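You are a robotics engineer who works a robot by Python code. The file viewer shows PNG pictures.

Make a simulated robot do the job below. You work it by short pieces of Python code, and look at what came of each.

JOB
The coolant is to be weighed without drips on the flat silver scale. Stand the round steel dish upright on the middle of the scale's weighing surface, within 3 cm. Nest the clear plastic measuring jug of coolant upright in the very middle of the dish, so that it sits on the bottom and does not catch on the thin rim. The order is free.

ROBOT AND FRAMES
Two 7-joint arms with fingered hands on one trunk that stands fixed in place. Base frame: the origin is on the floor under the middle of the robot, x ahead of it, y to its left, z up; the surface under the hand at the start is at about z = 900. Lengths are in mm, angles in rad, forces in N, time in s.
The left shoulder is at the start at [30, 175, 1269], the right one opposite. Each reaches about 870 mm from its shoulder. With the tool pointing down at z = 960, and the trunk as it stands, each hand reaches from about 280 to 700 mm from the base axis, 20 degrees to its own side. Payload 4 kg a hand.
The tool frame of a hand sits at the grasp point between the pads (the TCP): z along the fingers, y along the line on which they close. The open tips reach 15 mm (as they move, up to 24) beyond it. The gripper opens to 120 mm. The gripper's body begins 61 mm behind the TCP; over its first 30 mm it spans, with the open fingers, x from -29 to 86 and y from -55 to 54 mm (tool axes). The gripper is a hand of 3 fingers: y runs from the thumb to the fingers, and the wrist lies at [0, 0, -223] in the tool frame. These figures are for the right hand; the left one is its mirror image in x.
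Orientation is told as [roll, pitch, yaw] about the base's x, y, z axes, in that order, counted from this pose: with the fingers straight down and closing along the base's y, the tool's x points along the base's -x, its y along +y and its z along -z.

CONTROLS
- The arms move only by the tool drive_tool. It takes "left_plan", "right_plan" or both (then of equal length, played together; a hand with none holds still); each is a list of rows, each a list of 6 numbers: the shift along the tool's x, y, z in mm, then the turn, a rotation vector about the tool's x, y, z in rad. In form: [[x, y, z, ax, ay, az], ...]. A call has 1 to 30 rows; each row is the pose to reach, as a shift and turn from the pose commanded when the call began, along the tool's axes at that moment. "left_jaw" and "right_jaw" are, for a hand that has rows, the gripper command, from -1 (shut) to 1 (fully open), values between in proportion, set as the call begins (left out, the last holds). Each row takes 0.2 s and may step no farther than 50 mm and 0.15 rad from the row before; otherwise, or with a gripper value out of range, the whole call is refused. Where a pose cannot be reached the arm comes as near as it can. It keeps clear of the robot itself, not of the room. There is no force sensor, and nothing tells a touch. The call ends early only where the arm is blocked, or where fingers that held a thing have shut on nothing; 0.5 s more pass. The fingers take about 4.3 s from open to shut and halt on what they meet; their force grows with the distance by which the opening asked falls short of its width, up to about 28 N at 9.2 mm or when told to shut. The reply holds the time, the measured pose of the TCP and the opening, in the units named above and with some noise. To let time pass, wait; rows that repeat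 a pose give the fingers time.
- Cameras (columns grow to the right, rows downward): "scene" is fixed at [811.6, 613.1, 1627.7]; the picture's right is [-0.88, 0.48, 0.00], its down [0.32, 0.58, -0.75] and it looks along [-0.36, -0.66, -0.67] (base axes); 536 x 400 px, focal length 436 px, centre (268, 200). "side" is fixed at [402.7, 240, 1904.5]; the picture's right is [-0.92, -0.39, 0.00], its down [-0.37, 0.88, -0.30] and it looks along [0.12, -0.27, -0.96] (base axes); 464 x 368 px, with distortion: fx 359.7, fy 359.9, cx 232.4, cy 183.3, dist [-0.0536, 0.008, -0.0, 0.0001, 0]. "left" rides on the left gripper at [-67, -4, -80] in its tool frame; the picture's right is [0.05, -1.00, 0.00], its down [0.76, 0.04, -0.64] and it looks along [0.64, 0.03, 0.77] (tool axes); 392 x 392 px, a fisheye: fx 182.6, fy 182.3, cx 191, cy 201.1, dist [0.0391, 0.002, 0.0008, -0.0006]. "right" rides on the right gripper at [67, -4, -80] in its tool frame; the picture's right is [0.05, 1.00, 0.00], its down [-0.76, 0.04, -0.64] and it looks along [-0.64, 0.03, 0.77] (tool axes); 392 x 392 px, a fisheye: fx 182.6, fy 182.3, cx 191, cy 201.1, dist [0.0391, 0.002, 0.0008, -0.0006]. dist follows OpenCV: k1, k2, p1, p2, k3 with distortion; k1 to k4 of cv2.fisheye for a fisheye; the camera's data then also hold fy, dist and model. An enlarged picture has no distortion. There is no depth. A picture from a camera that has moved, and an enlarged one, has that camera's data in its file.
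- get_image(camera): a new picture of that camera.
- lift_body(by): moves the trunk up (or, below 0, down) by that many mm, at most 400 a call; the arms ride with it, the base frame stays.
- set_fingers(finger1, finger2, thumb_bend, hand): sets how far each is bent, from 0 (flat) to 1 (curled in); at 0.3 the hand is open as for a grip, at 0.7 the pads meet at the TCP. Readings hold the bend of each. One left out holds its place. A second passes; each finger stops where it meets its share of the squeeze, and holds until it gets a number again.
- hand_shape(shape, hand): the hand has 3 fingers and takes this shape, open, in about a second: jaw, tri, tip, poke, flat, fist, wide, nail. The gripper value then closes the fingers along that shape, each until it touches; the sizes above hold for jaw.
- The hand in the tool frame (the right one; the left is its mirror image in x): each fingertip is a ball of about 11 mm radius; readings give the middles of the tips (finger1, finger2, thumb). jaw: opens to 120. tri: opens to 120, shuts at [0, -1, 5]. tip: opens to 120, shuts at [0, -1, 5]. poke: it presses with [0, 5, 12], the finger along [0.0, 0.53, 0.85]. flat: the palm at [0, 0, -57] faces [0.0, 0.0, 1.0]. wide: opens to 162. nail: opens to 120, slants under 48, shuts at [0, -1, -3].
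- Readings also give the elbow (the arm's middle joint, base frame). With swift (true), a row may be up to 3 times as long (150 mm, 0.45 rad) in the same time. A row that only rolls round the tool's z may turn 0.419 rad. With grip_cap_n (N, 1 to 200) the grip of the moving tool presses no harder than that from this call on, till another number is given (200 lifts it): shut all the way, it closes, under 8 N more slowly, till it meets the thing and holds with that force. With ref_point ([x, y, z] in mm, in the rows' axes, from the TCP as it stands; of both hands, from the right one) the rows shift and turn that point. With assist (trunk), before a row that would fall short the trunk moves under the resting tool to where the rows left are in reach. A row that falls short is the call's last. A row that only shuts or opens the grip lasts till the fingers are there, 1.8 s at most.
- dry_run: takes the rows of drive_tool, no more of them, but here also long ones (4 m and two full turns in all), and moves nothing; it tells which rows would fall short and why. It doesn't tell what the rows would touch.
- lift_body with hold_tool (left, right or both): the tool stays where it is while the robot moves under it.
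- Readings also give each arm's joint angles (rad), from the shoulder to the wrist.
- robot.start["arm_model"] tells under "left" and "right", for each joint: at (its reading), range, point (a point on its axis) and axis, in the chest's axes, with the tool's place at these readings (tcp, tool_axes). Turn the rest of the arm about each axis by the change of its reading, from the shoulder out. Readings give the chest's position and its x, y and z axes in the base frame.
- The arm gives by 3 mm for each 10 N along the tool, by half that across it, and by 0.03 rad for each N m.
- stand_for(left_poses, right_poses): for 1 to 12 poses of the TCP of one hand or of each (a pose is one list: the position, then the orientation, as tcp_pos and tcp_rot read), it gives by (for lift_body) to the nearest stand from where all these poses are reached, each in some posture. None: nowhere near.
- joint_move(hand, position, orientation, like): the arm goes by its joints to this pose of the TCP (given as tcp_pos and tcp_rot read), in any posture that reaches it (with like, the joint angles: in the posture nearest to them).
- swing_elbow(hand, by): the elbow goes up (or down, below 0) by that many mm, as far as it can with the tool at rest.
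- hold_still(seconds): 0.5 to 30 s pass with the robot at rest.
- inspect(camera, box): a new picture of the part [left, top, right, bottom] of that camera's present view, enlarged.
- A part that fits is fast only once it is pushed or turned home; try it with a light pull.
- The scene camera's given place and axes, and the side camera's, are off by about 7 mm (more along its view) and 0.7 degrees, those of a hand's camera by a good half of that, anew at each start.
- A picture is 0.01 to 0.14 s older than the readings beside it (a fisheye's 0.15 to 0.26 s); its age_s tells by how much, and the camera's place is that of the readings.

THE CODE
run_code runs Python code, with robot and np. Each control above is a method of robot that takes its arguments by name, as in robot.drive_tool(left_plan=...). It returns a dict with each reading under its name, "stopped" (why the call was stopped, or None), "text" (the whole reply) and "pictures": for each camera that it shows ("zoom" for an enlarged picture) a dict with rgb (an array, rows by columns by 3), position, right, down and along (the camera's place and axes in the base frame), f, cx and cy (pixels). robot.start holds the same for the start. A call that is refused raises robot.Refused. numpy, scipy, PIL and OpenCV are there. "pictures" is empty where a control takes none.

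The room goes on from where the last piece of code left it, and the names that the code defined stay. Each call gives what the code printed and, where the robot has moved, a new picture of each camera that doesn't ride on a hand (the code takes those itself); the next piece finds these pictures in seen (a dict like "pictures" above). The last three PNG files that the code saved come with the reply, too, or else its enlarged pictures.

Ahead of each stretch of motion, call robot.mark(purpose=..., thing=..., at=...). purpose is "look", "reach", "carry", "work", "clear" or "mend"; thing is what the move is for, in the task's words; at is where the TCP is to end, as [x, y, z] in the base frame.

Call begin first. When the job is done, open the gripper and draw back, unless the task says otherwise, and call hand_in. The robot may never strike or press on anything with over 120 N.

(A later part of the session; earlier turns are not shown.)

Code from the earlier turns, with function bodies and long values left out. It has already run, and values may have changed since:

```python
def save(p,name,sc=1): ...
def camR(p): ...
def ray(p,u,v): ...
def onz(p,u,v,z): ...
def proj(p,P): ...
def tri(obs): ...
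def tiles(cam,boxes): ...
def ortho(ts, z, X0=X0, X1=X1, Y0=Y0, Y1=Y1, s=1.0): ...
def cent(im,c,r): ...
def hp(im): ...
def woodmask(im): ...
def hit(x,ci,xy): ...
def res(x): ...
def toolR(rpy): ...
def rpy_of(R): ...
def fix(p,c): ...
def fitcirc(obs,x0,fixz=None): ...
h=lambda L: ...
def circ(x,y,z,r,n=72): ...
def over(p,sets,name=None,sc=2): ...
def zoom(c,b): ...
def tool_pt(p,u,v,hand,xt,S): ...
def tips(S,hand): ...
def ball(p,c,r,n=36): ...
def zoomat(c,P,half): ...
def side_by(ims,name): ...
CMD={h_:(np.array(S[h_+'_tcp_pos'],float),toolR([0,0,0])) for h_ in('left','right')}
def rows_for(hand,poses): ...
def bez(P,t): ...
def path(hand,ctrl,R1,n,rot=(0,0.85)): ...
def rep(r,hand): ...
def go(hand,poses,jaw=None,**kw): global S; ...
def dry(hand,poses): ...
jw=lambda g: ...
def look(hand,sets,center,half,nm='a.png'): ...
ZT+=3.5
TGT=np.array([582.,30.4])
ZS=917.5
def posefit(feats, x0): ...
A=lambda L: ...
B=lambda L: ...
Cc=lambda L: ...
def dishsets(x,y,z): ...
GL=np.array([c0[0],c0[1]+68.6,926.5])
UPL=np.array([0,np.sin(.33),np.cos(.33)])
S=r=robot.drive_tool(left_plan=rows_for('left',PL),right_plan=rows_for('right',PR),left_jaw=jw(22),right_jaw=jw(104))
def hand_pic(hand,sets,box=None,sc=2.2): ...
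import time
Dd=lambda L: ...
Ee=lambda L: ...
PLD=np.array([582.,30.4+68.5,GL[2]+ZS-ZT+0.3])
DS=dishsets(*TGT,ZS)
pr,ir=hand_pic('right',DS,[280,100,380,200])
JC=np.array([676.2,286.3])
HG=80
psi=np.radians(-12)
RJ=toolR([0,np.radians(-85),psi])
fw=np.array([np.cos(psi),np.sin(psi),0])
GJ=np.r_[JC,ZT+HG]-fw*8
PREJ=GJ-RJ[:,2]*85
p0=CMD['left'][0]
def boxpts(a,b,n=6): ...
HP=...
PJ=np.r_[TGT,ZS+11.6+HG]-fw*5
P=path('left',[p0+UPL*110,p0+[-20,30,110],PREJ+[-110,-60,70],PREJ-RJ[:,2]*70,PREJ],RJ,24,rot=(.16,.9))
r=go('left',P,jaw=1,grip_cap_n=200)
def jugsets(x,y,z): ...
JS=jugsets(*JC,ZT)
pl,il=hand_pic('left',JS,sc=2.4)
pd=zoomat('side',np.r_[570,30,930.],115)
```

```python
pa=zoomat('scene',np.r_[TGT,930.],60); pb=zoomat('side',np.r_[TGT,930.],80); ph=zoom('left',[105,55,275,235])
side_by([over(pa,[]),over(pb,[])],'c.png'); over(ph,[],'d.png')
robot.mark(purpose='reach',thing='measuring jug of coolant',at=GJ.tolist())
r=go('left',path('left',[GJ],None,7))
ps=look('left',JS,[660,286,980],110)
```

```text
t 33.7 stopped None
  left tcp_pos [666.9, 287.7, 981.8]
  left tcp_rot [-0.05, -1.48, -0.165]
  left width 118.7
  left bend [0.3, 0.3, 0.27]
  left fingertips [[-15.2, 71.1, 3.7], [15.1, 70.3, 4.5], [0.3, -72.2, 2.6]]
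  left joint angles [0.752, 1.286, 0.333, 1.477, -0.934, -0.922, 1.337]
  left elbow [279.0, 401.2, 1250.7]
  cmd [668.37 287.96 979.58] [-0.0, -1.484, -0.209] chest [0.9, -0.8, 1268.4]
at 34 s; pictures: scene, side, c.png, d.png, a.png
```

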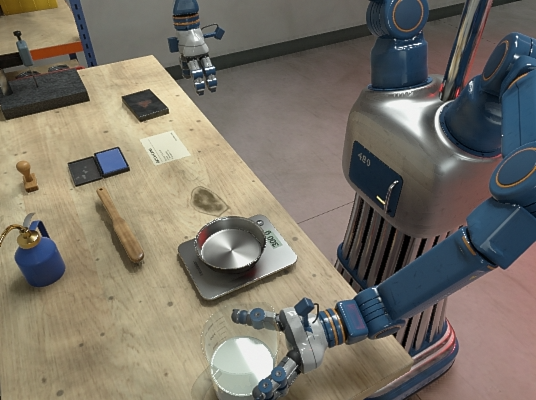

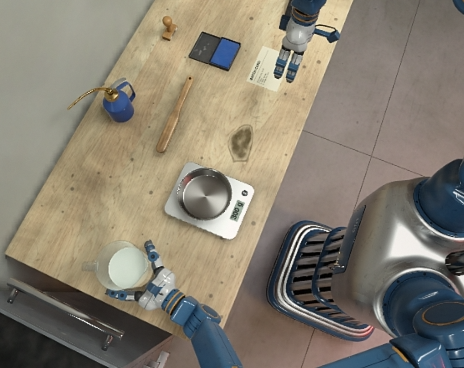

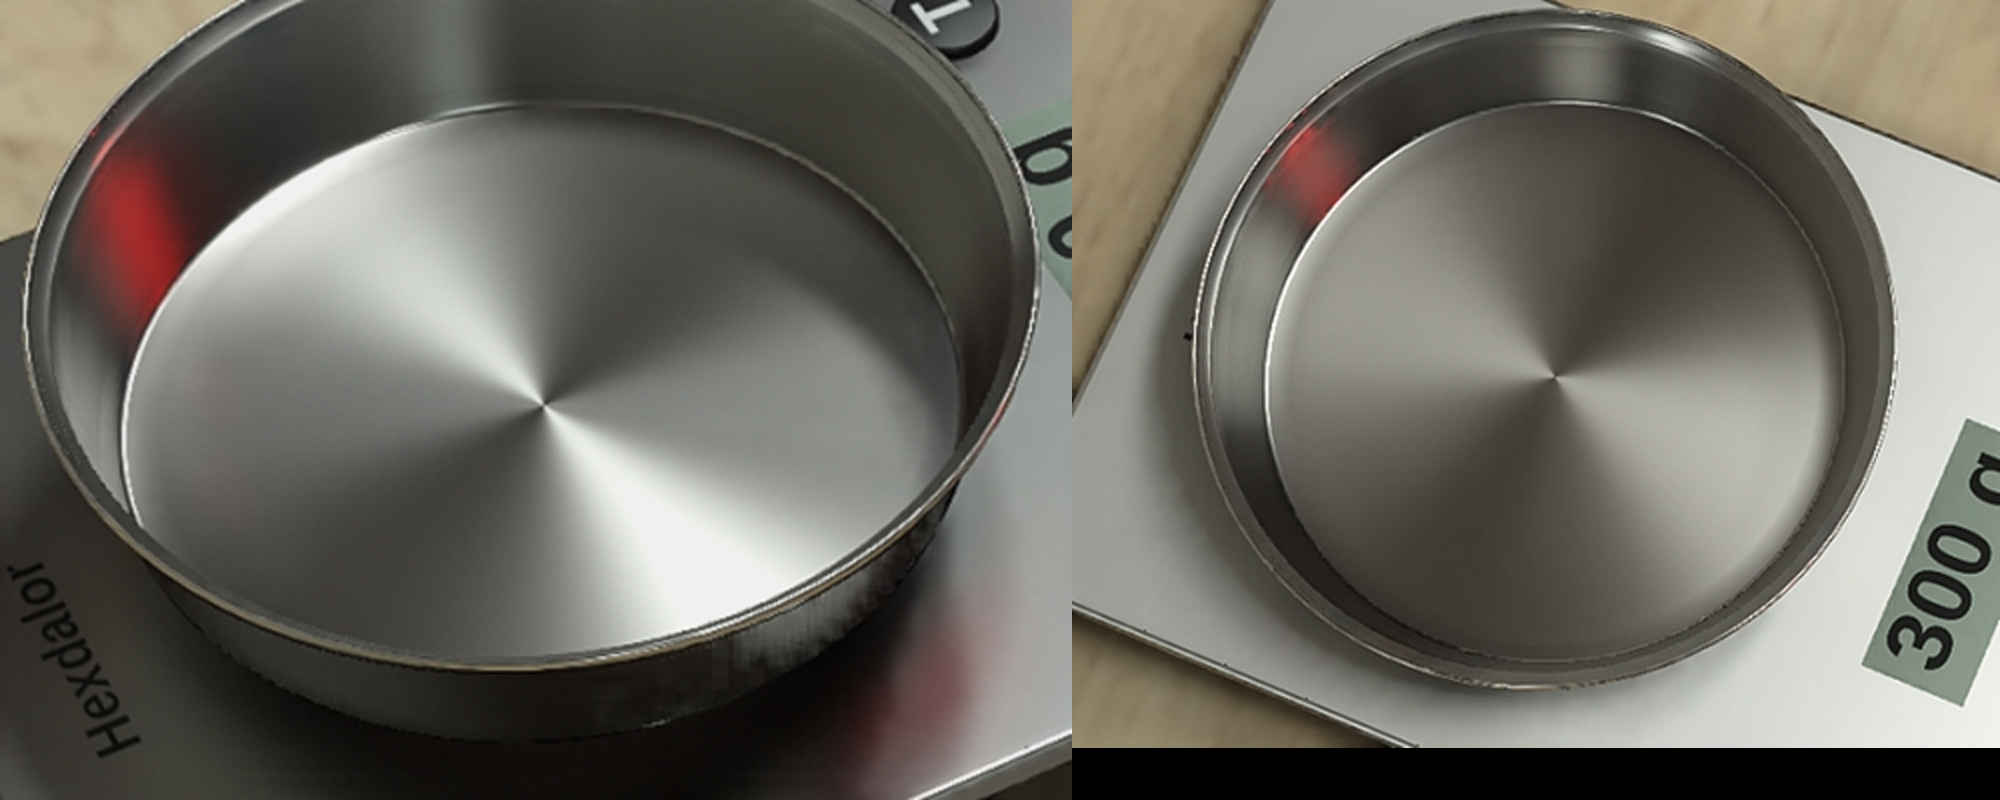

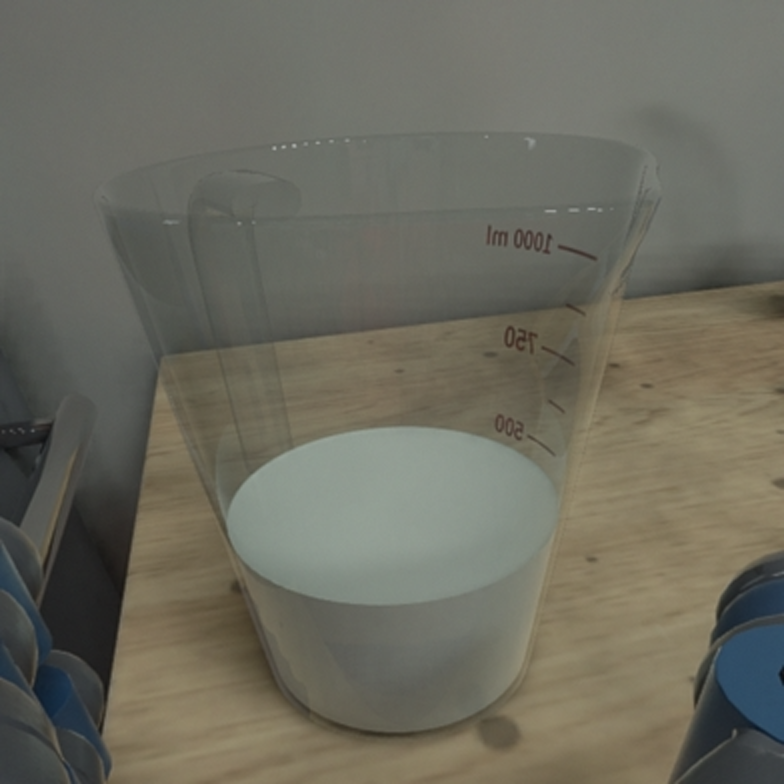

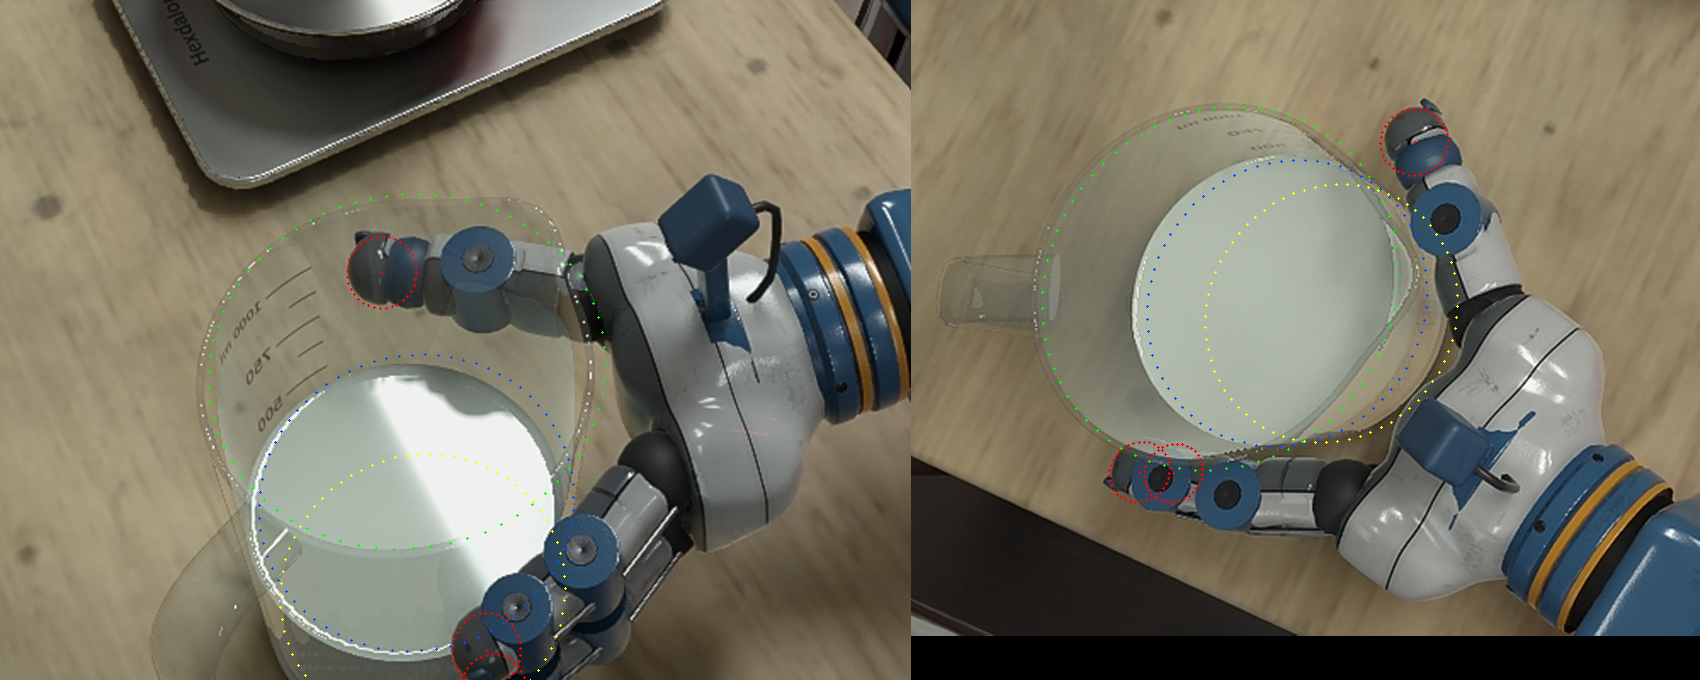

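```python
DC,e=tri([(pa,544/2,405/2),(pb,(1555-1072)/2,377/2)]); print('dish',DC,e)
time.sleep(2)
pa=zoomat('scene',np.r_[JC,990.],90); pb=zoomat('side',np.r_[JC-[10,0],990.],95); ph=fix(robot.get_image(camera='left')['pictures']['left'],'left')
over(pa,JS,'a.png'); over(pb,JS,'b.png',2.5); over(ph,JS,'c.png',2.4);
```

```text
dish [580.86  29.41 929.46] [0.1506604626110195, 0.15066046261100546]
at 34 s; pictures: a.png, b.png, c.png
```

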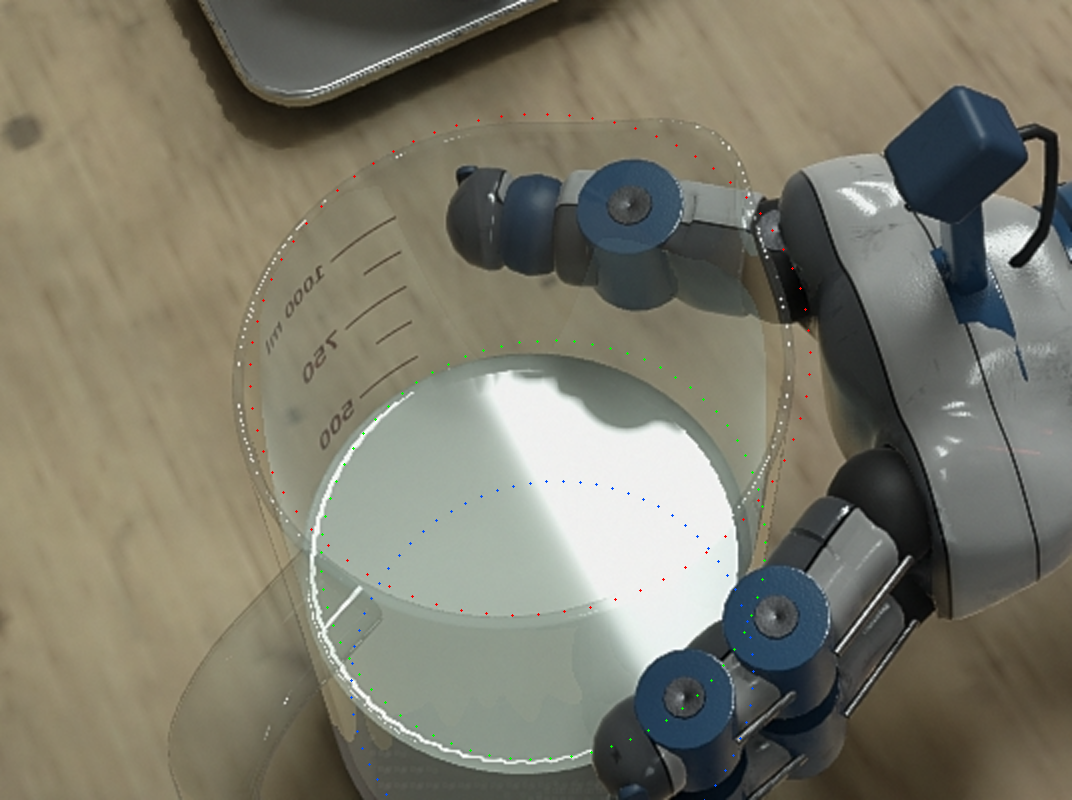

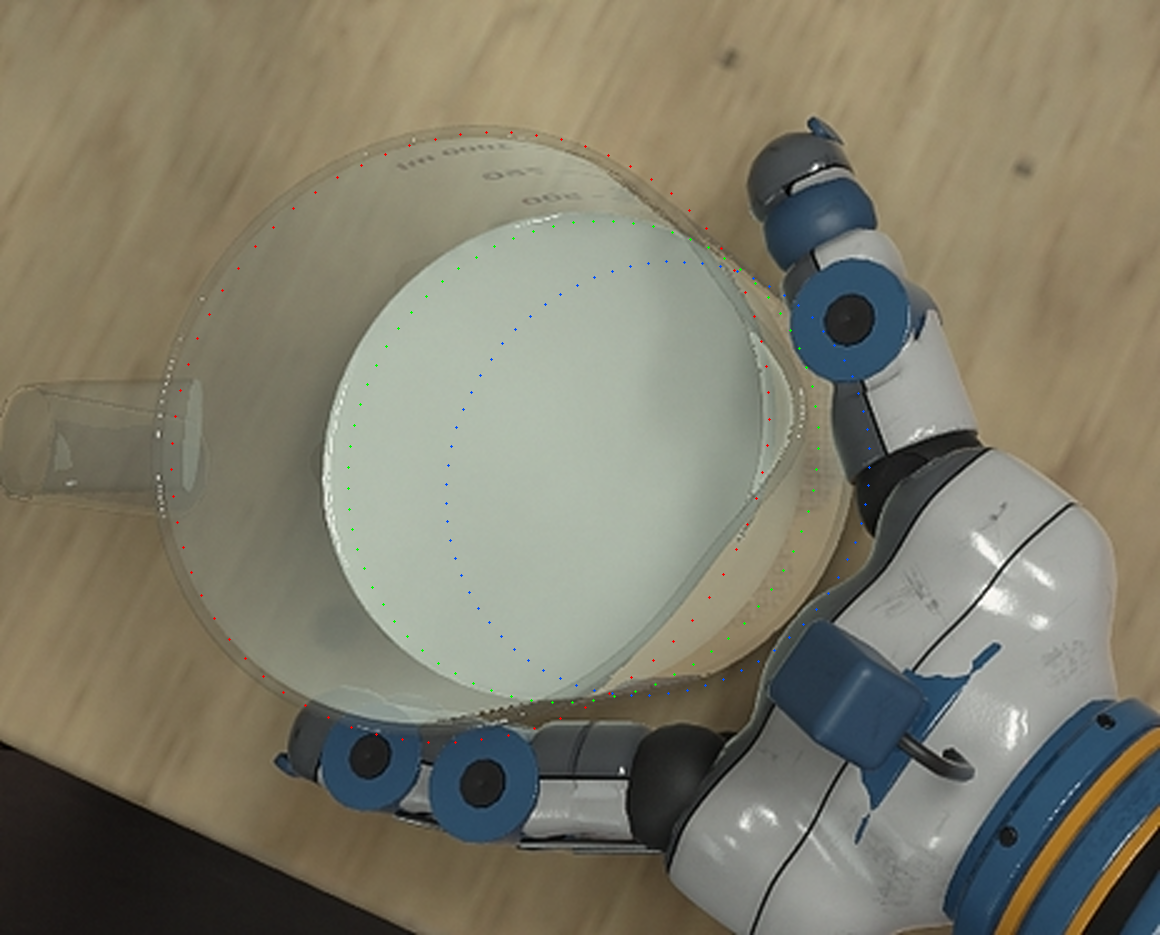

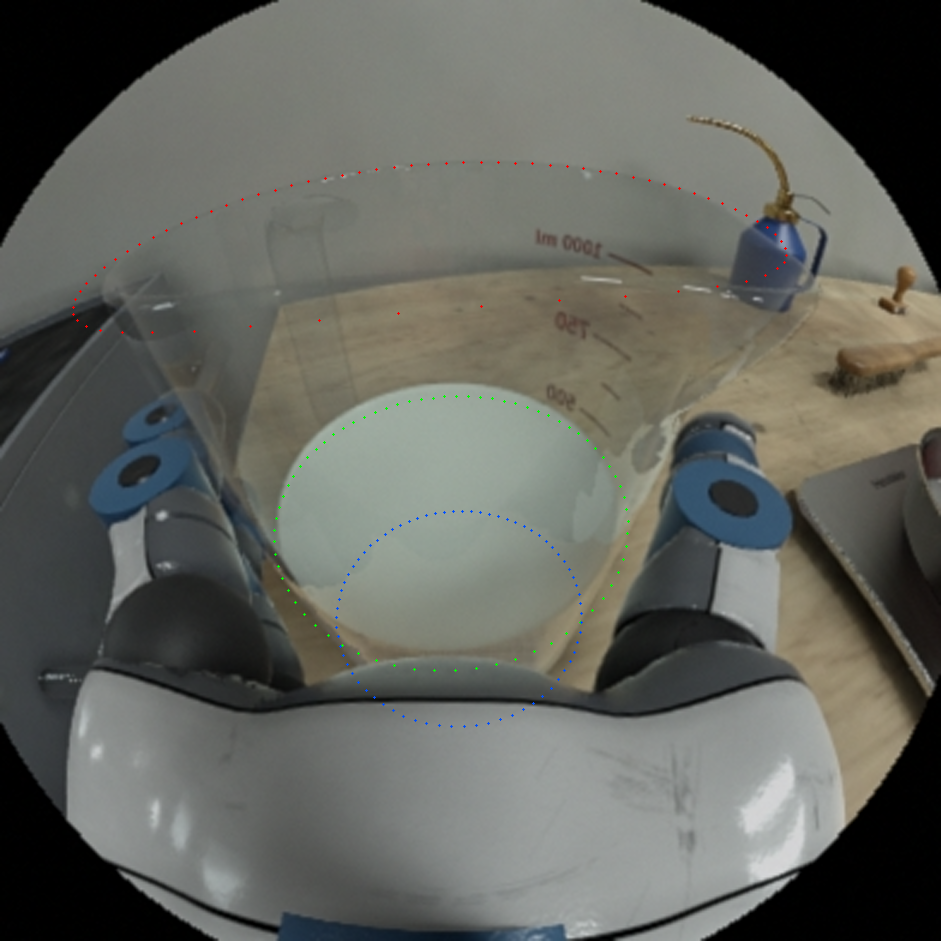

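```python
GJ2=GJ+fw*6.5
robot.mark(purpose='reach',thing='measuring jug of coolant',at=GJ2.tolist())
r=go('left',[(GJ+fw*2.5,RJ),(GJ2,RJ)],jaw=jw(112))
r=go('left',[CMD['left']],jaw=-1)
JS=jugsets(680.7,286,ZT)
ps=look('left',JS,[665,286,985],100)
ph=fix(robot.get_image(camera='left')['pictures']['left'],'left'); over(ph,JS,'c.png',2.4);
```

```text
t 34.5 stopped None
  left tcp_pos [673.6, 285.2, 981.9]
  left tcp_rot [-0.051, -1.48, -0.162]
  left width 118.8
  left bend [0.3, 0.32, 0.3]
  left fingertips [[-15.3, 70.2, 4.3], [14.8, 67.5, 6.7], [0.5, -68.8, 4.7]]
  left joint angles [0.742, 1.297, 0.337, 1.449, -0.934, -0.908, 1.346]
  left elbow [281.0, 397.1, 1248.8]
  cmd [674.73 286.61 979.58] [0.0, -1.484, -0.209] chest [0.6, -0.8, 1268.4]
t 35.2 stopped None
  left tcp_pos [673.9, 285.4, 981.8]
  left tcp_rot [-0.047, -1.481, -0.162]
  left width 116.6
  left bend [0.32, 0.33, 0.31]
  left fingertips [[-15.4, 68.6, 4.9], [15.6, 66.0, 6.6], [0.8, -64.9, 5.2]]
  left joint angles [0.742, 1.297, 0.337, 1.449, -0.93, -0.906, 1.346]
  left elbow [281.5, 392.4, 1249.1]
  cmd [674.73 286.61 979.58] [0.0, -1.484, -0.209] chest [0.7, -0.9, 1268.4]
at 35 s; pictures: scene, side, a.png, c.png
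```

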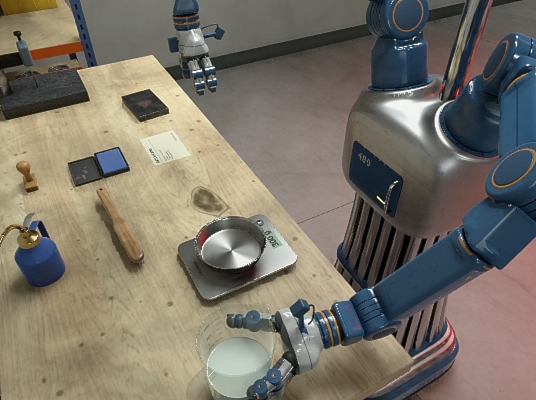

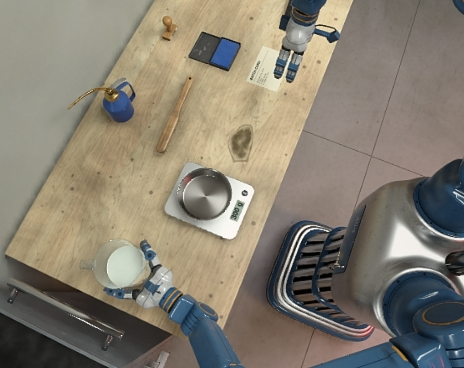

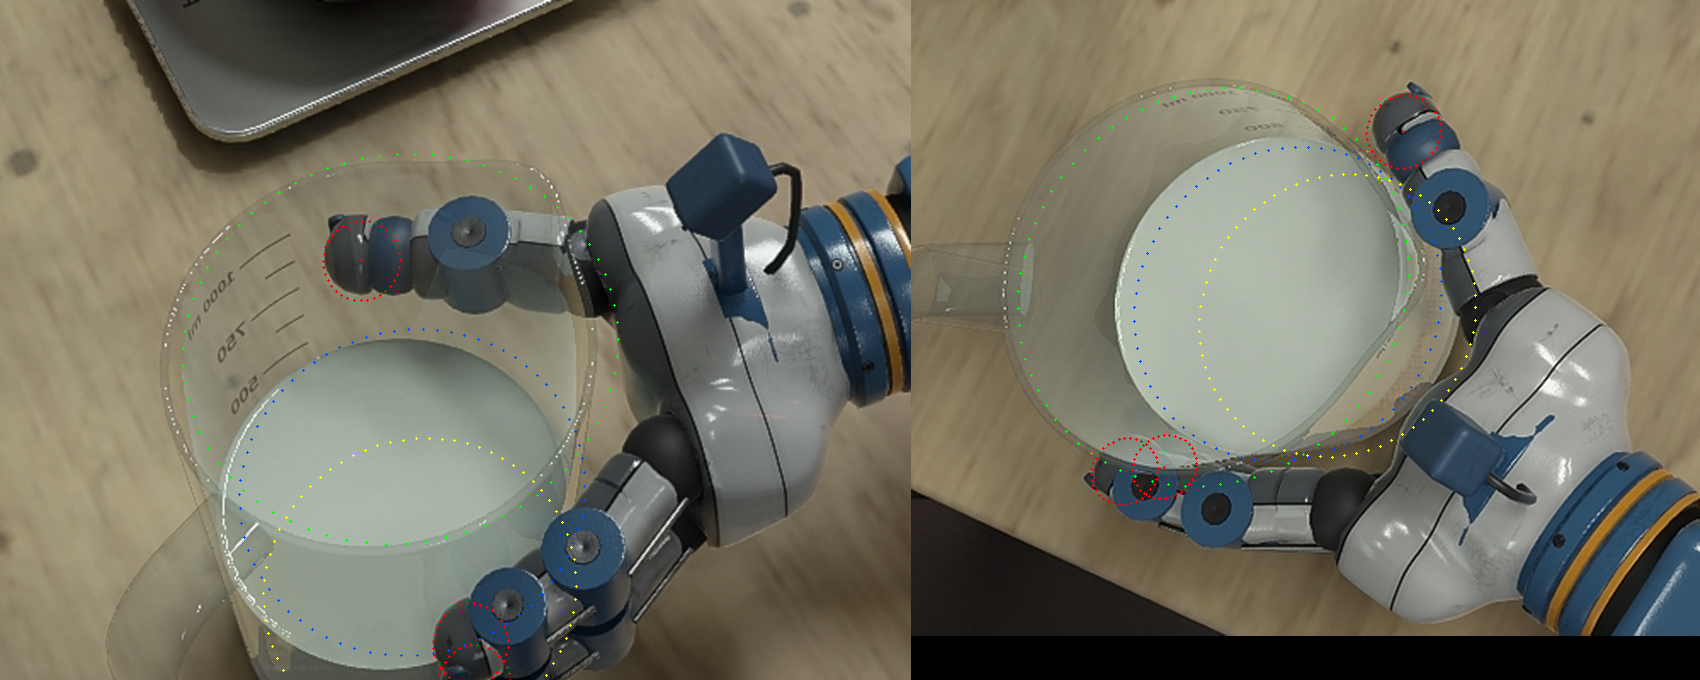

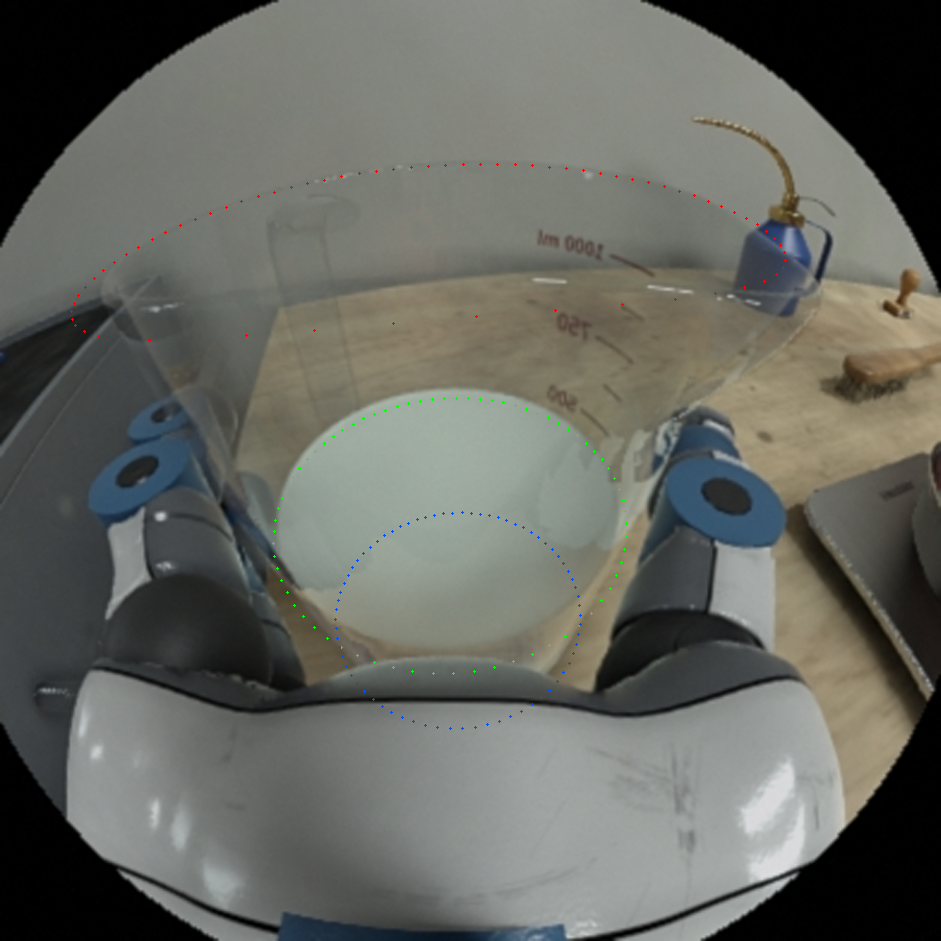

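```python
PJ=np.r_[DC[:2]-fw[:2]*14,DC[2]+HG]
robot.mark(purpose='carry',thing='measuring jug of coolant',at=PJ.tolist())
ph0=ph; S0=S
r=go('left',[(GJ2+[0,0,dz],RJ) for dz in (0.1,0.4,1,2,4,7,10,13,15)])
JS=jugsets(687,285,ZT+14)
ps=look('left',JS,[665,286,995],100)
ph=fix(robot.get_image(camera='left')['pictures']['left'],'left'); side_by([over(ph0,[],sc=2.3),over(ph,JS,sc=2.3)],'c.png')
```

```text
t 37.3 stopped None
  left tcp_pos [672.7, 288.7, 996.1]
  left tcp_rot [0.0, -1.485, -0.212]
  left width 113.3
  left bend [0.34, 0.35, 0.33]
  left fingertips [[-13.4, 64.5, 6.3], [15.1, 62.2, 7.3], [-0.2, -63.1, 5.4]]
  left joint angles [0.744, 1.258, 0.344, 1.491, -0.916, -0.906, 1.332]
  left elbow [281.4, 398.4, 1262.5]
  cmd [674.73 286.61 994.58] [0.0, -1.484, -0.209] chest [-0.1, 0.6, 1269.1]
at 37 s; pictures: scene, side, a.png, c.png
```

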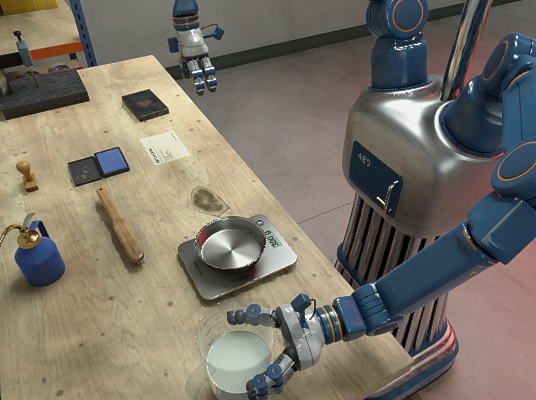

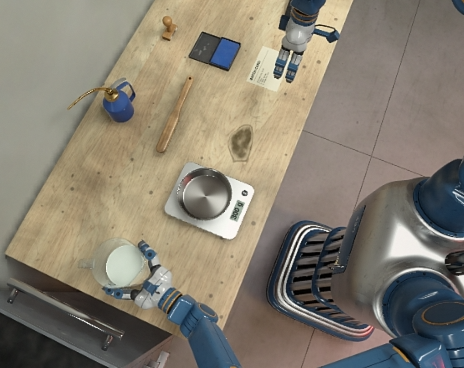

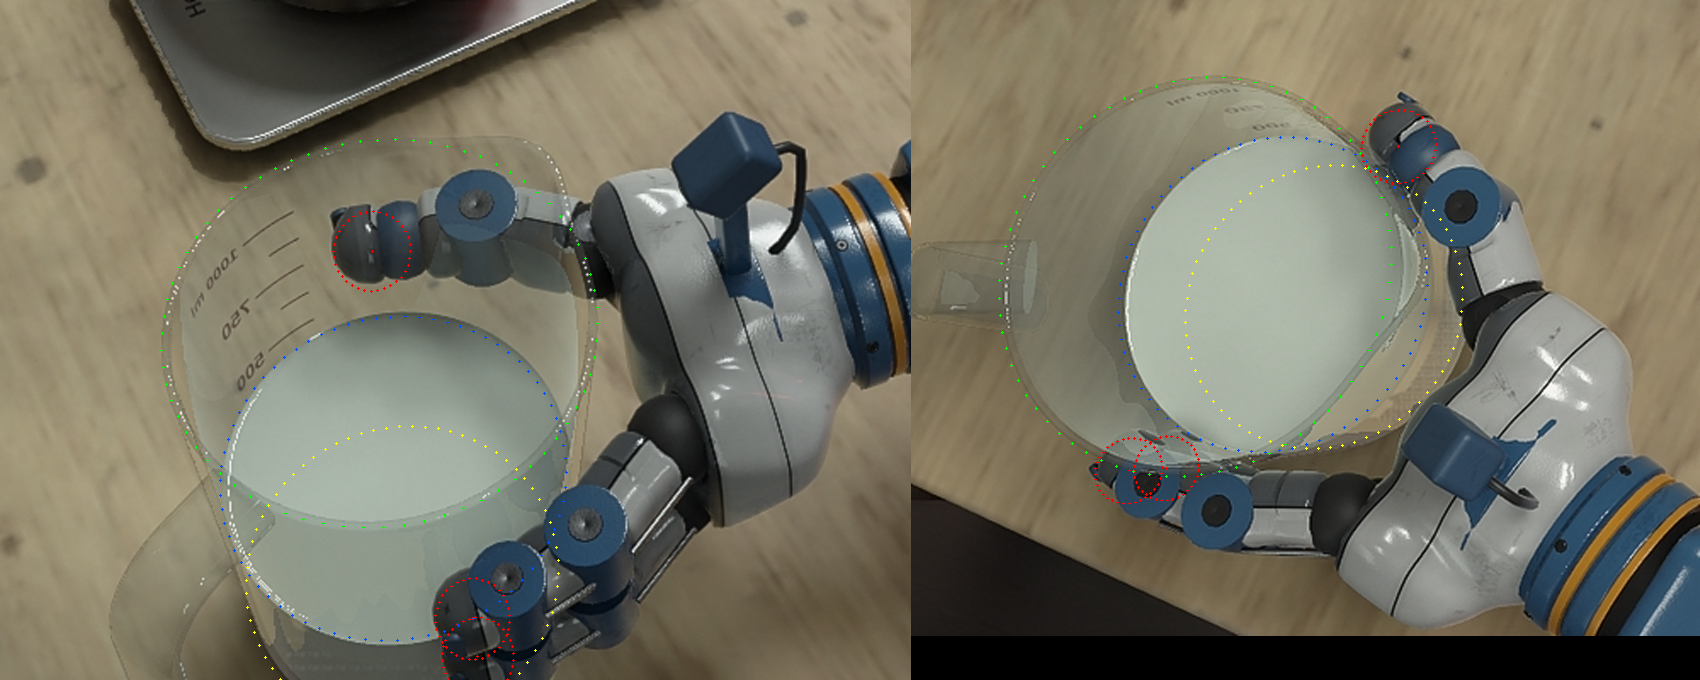

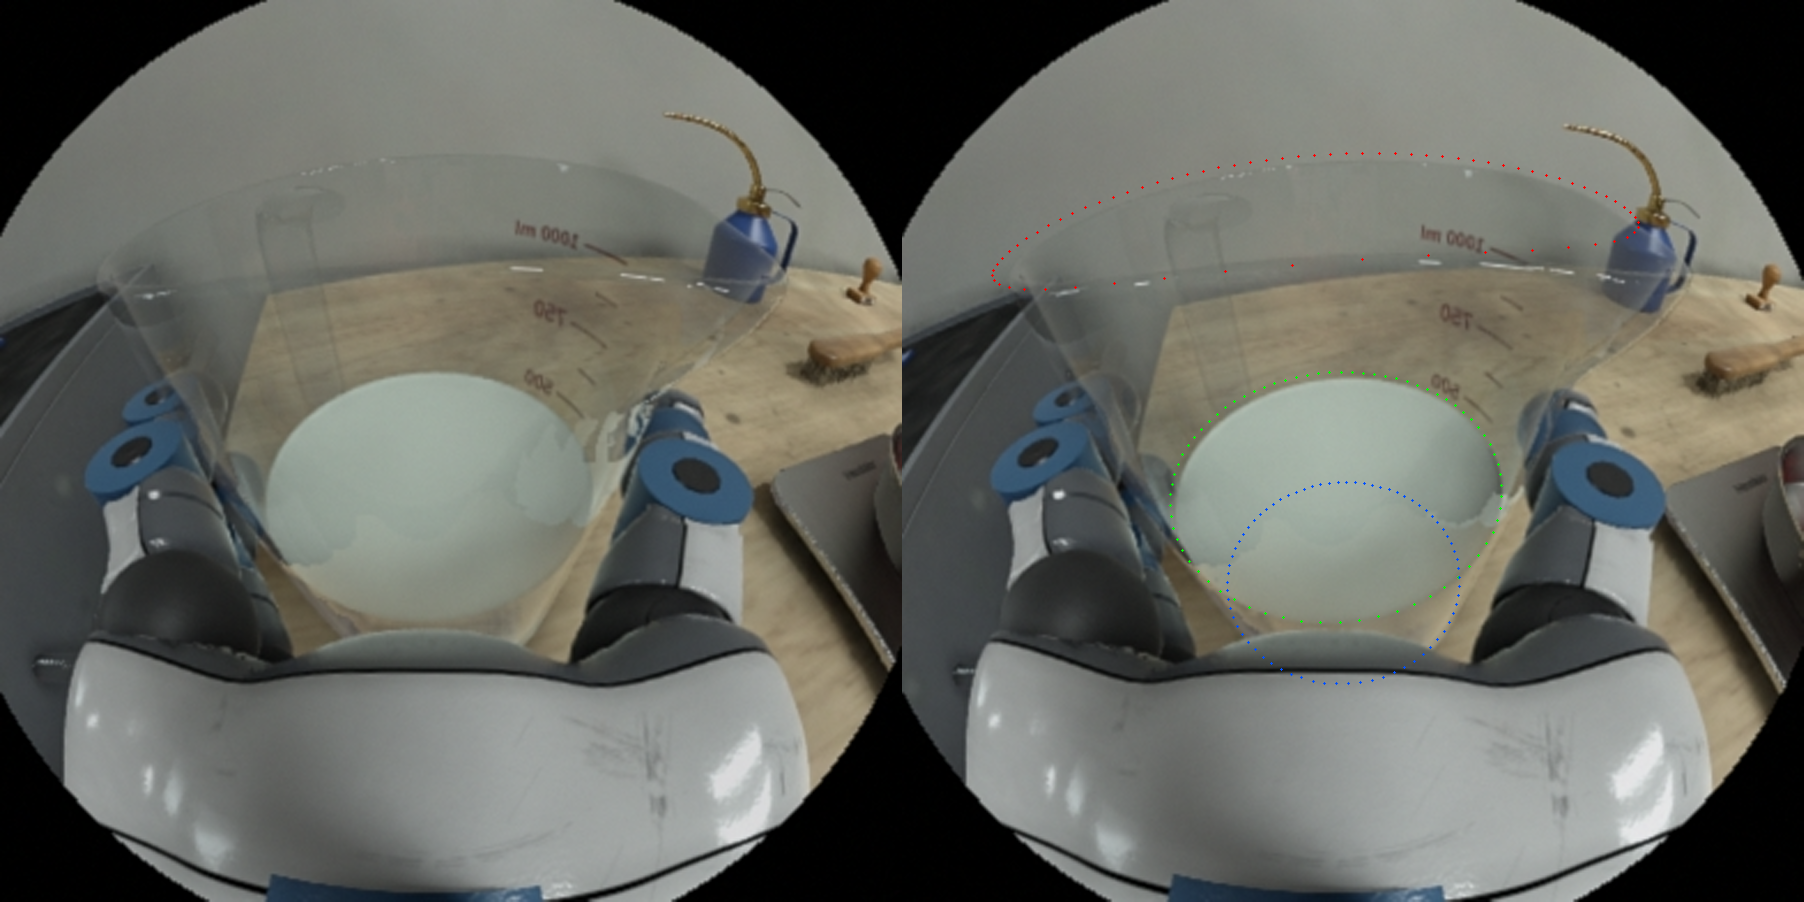

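```python
ph0=ph; hz0=zoom('left',[190,70,300,190])
p0=CMD['left'][0]
r=go('left',path('left',[p0+[-6,-18,14],p0+[-20,-52,24]],None,9))
d=np.array(S['left_tcp_pos'])-[672.7,288.7,996.1]
JS=jugsets(*(np.array([687,285,ZT+14])+d))
ps=look('left',JS,np.array(S['left_tcp_pos'])+[10,0,-10],110)
ph=fix(robot.get_image(camera='left')['pictures']['left'],'left'); hz=zoom('left',[190,70,300,190]); side_by([over(hz0,[]),over(hz,[])],'c.png')
```

```text
t 39.6 stopped None
  left tcp_pos [653.3, 235.6, 1019.9]
  left tcp_rot [0.006, -1.483, -0.216]
  left width 113.0
  left bend [0.34, 0.35, 0.33]
  left fingertips [[-15.2, 63.5, 6.0], [15.4, 61.6, 6.8], [0.0, -64.2, 5.0]]
  left joint angles [0.703, 1.197, 0.374, 1.693, -0.752, -0.983, 1.15]
  left elbow [284.3, 390.3, 1287.0]
  cmd [ 654.73  234.61 1018.58] [0.0, -1.484, -0.209] chest [-0.1, 0.6, 1269.1]
at 40 s; pictures: scene, side, a.png, c.png
```

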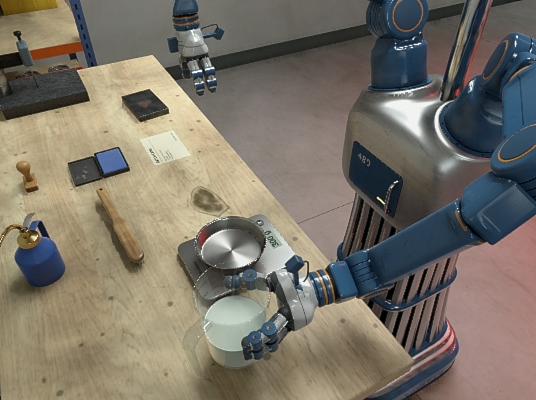

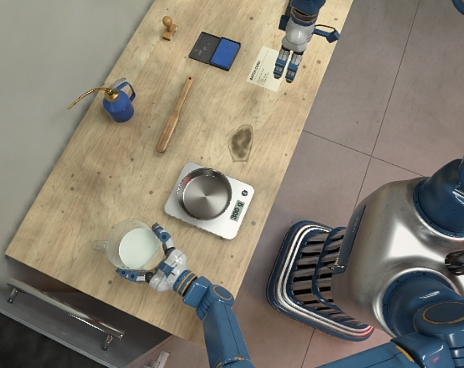

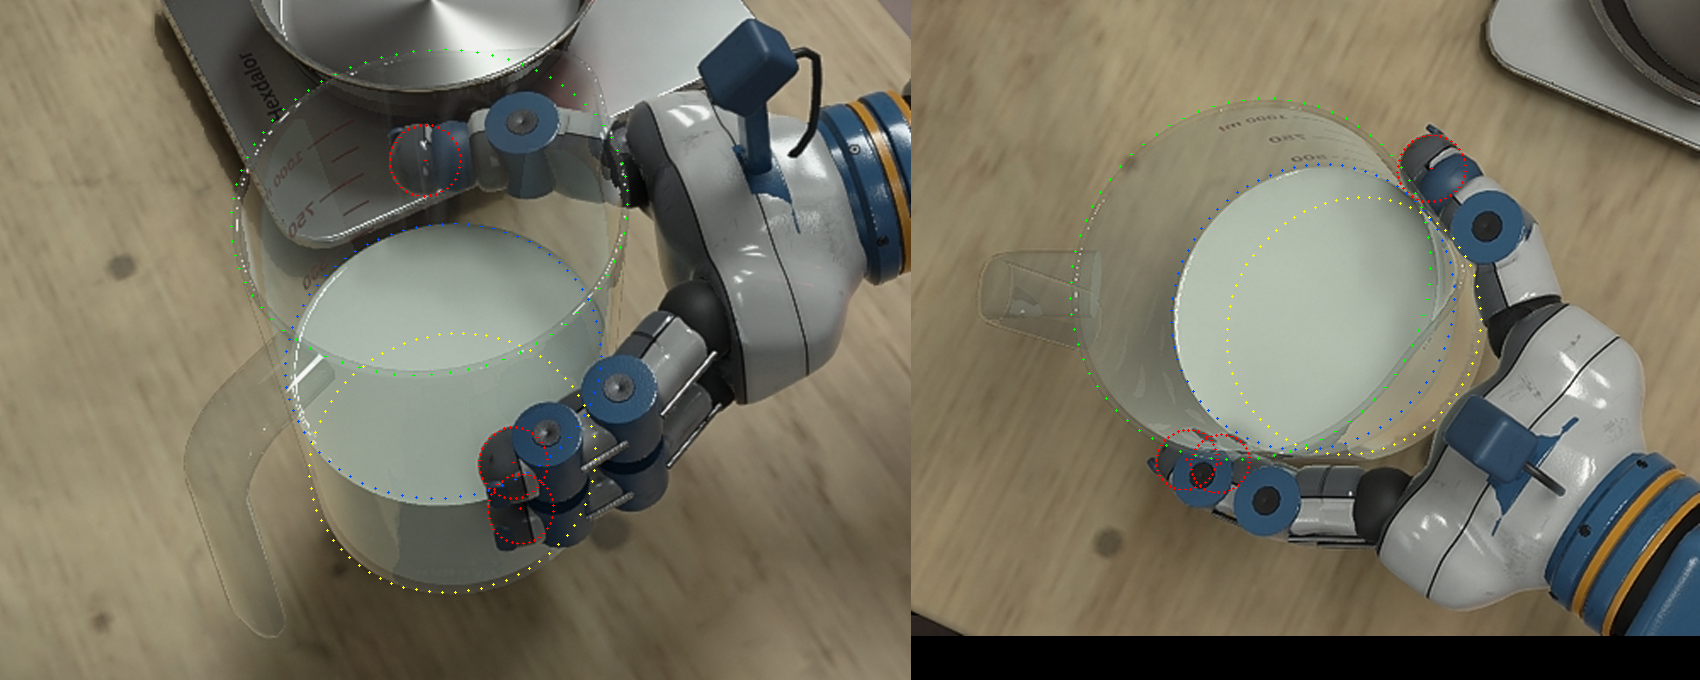

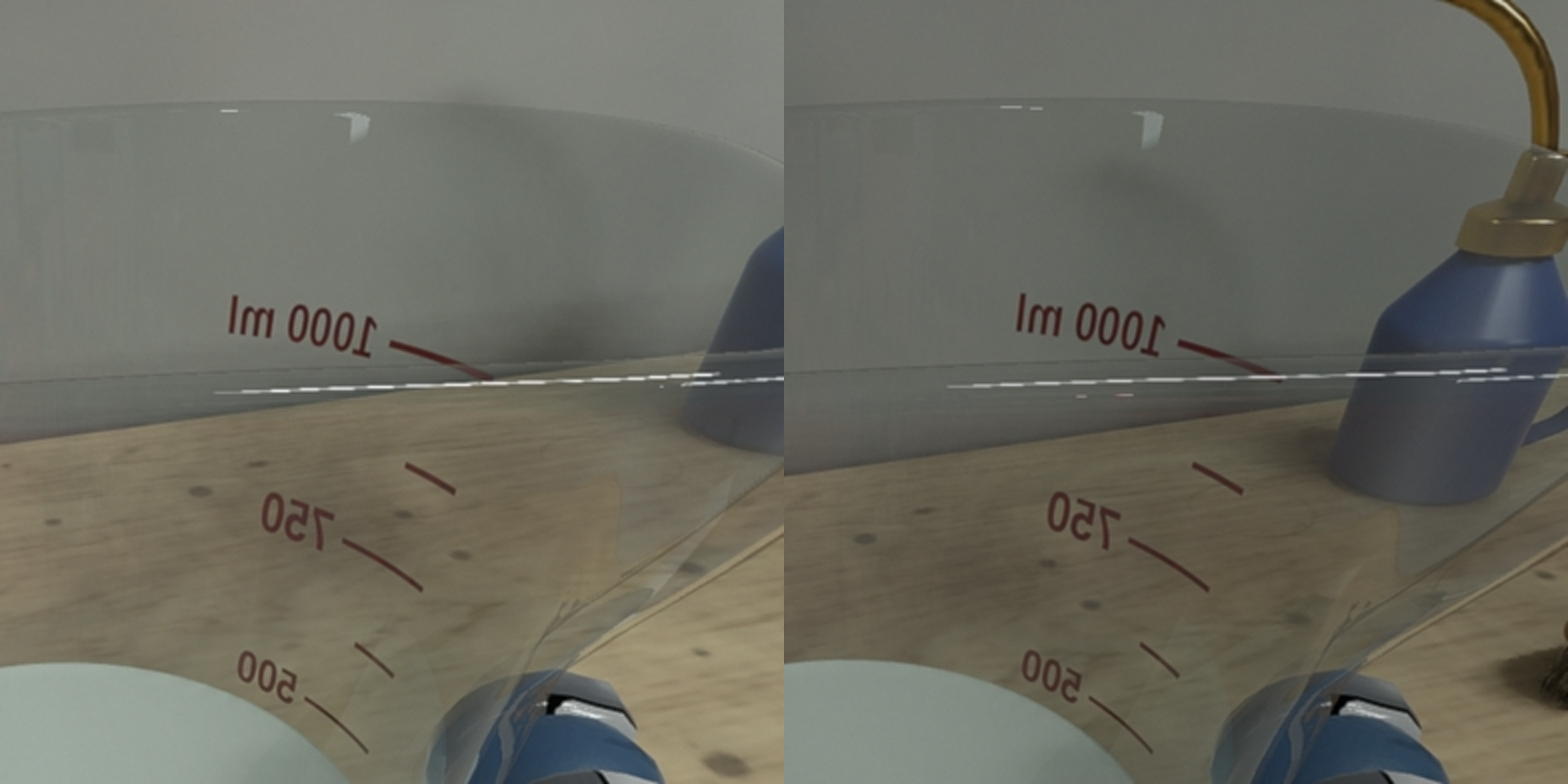

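```python
jb,tilt,e=posefit([(ps['scene'],144.5,59.7,A([(231,220),(629,200),(430,376),(300,339),(570,322)])),
 (ps['side'],144.5,59.7,B([(1071,290),(1260,99),(1130,157),(1130,422)])),
 (ps['scene'],1,49.3,A([(450,593),(360,564),(520,573)])),(ps['side'],1,49.3,B([(1483,330),(1440,424)]))],[667,232,937,0,0])
print(jb,tilt,e)
for hh in (25,35,45,55): 
    q=onz(ps['scene'],266/1.7,628/1.7,jb[2]+hh)-jb; print(hh,np.hypot(*q[:2]),np.degrees(np.arctan2(q[1],q[0])))
off=CMD['left'][0]-jb
HOV=DC+off+[0,0,45]
p0=CMD['left'][0]
P=path('left',[p0+[-8,-25,45],p0+[-20,-50,48],HOV+[10,25,6],HOV],None,18)
for p,_ in P:
    b=p-off; gap=np.hypot(*(b-DC)[:2])-75-52
    if gap<15: assert b[2]>959+13,(b,gap)
robot.mark(purpose='carry',thing='measuring jug of coolant',at=(DC+off).tolist())
S0=S
r=go('left',P)
d=np.array(S['left_tcp_pos'])-S0['left_tcp_pos']; print('jug base',jb+d)
JS=jugsets(*(jb+d))
ps=look('left',JS,np.r_[DC[:2],1020],125)
hz=zoom('left',[190,70,300,190]); pr,ir=hand_pic('right',JS,[280,110,390,220],sc=2); side_by([over(hz,[]),ir],'c.png')
```

```text
[666.01 233.07 937.08] [0.44 0.57] 1.0785465823406797
25 92.02661382283534 24.120038649481558
35 95.13157041159367 26.716578729448422
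45 98.41935034151354 29.144358459510954
55 101.87225407197978 31.41140998916282
t 43.4 stopped None
  left tcp_pos [569.0, 31.7, 1058.1]
  left tcp_rot [0.013, -1.482, -0.222]
  left width 112.8
  left bend [0.34, 0.35, 0.33]
  left fingertips [[-16.4, 64.5, 6.1], [14.2, 60.6, 7.2], [0.0, -64.2, 5.0]]
  left joint angles [0.405, 1.278, 0.485, 2.089, -0.302, -1.428, 0.721]
  left elbow [339.2, 306.1, 1289.0]
  cmd [ 569.58   30.95 1055.96] [0.0, -1.484, -0.209] chest [0.1, -0.6, 1267.7]
jug base [581.71  29.17 975.28]
at 43 s; pictures: scene, side, a.png, c.png
```

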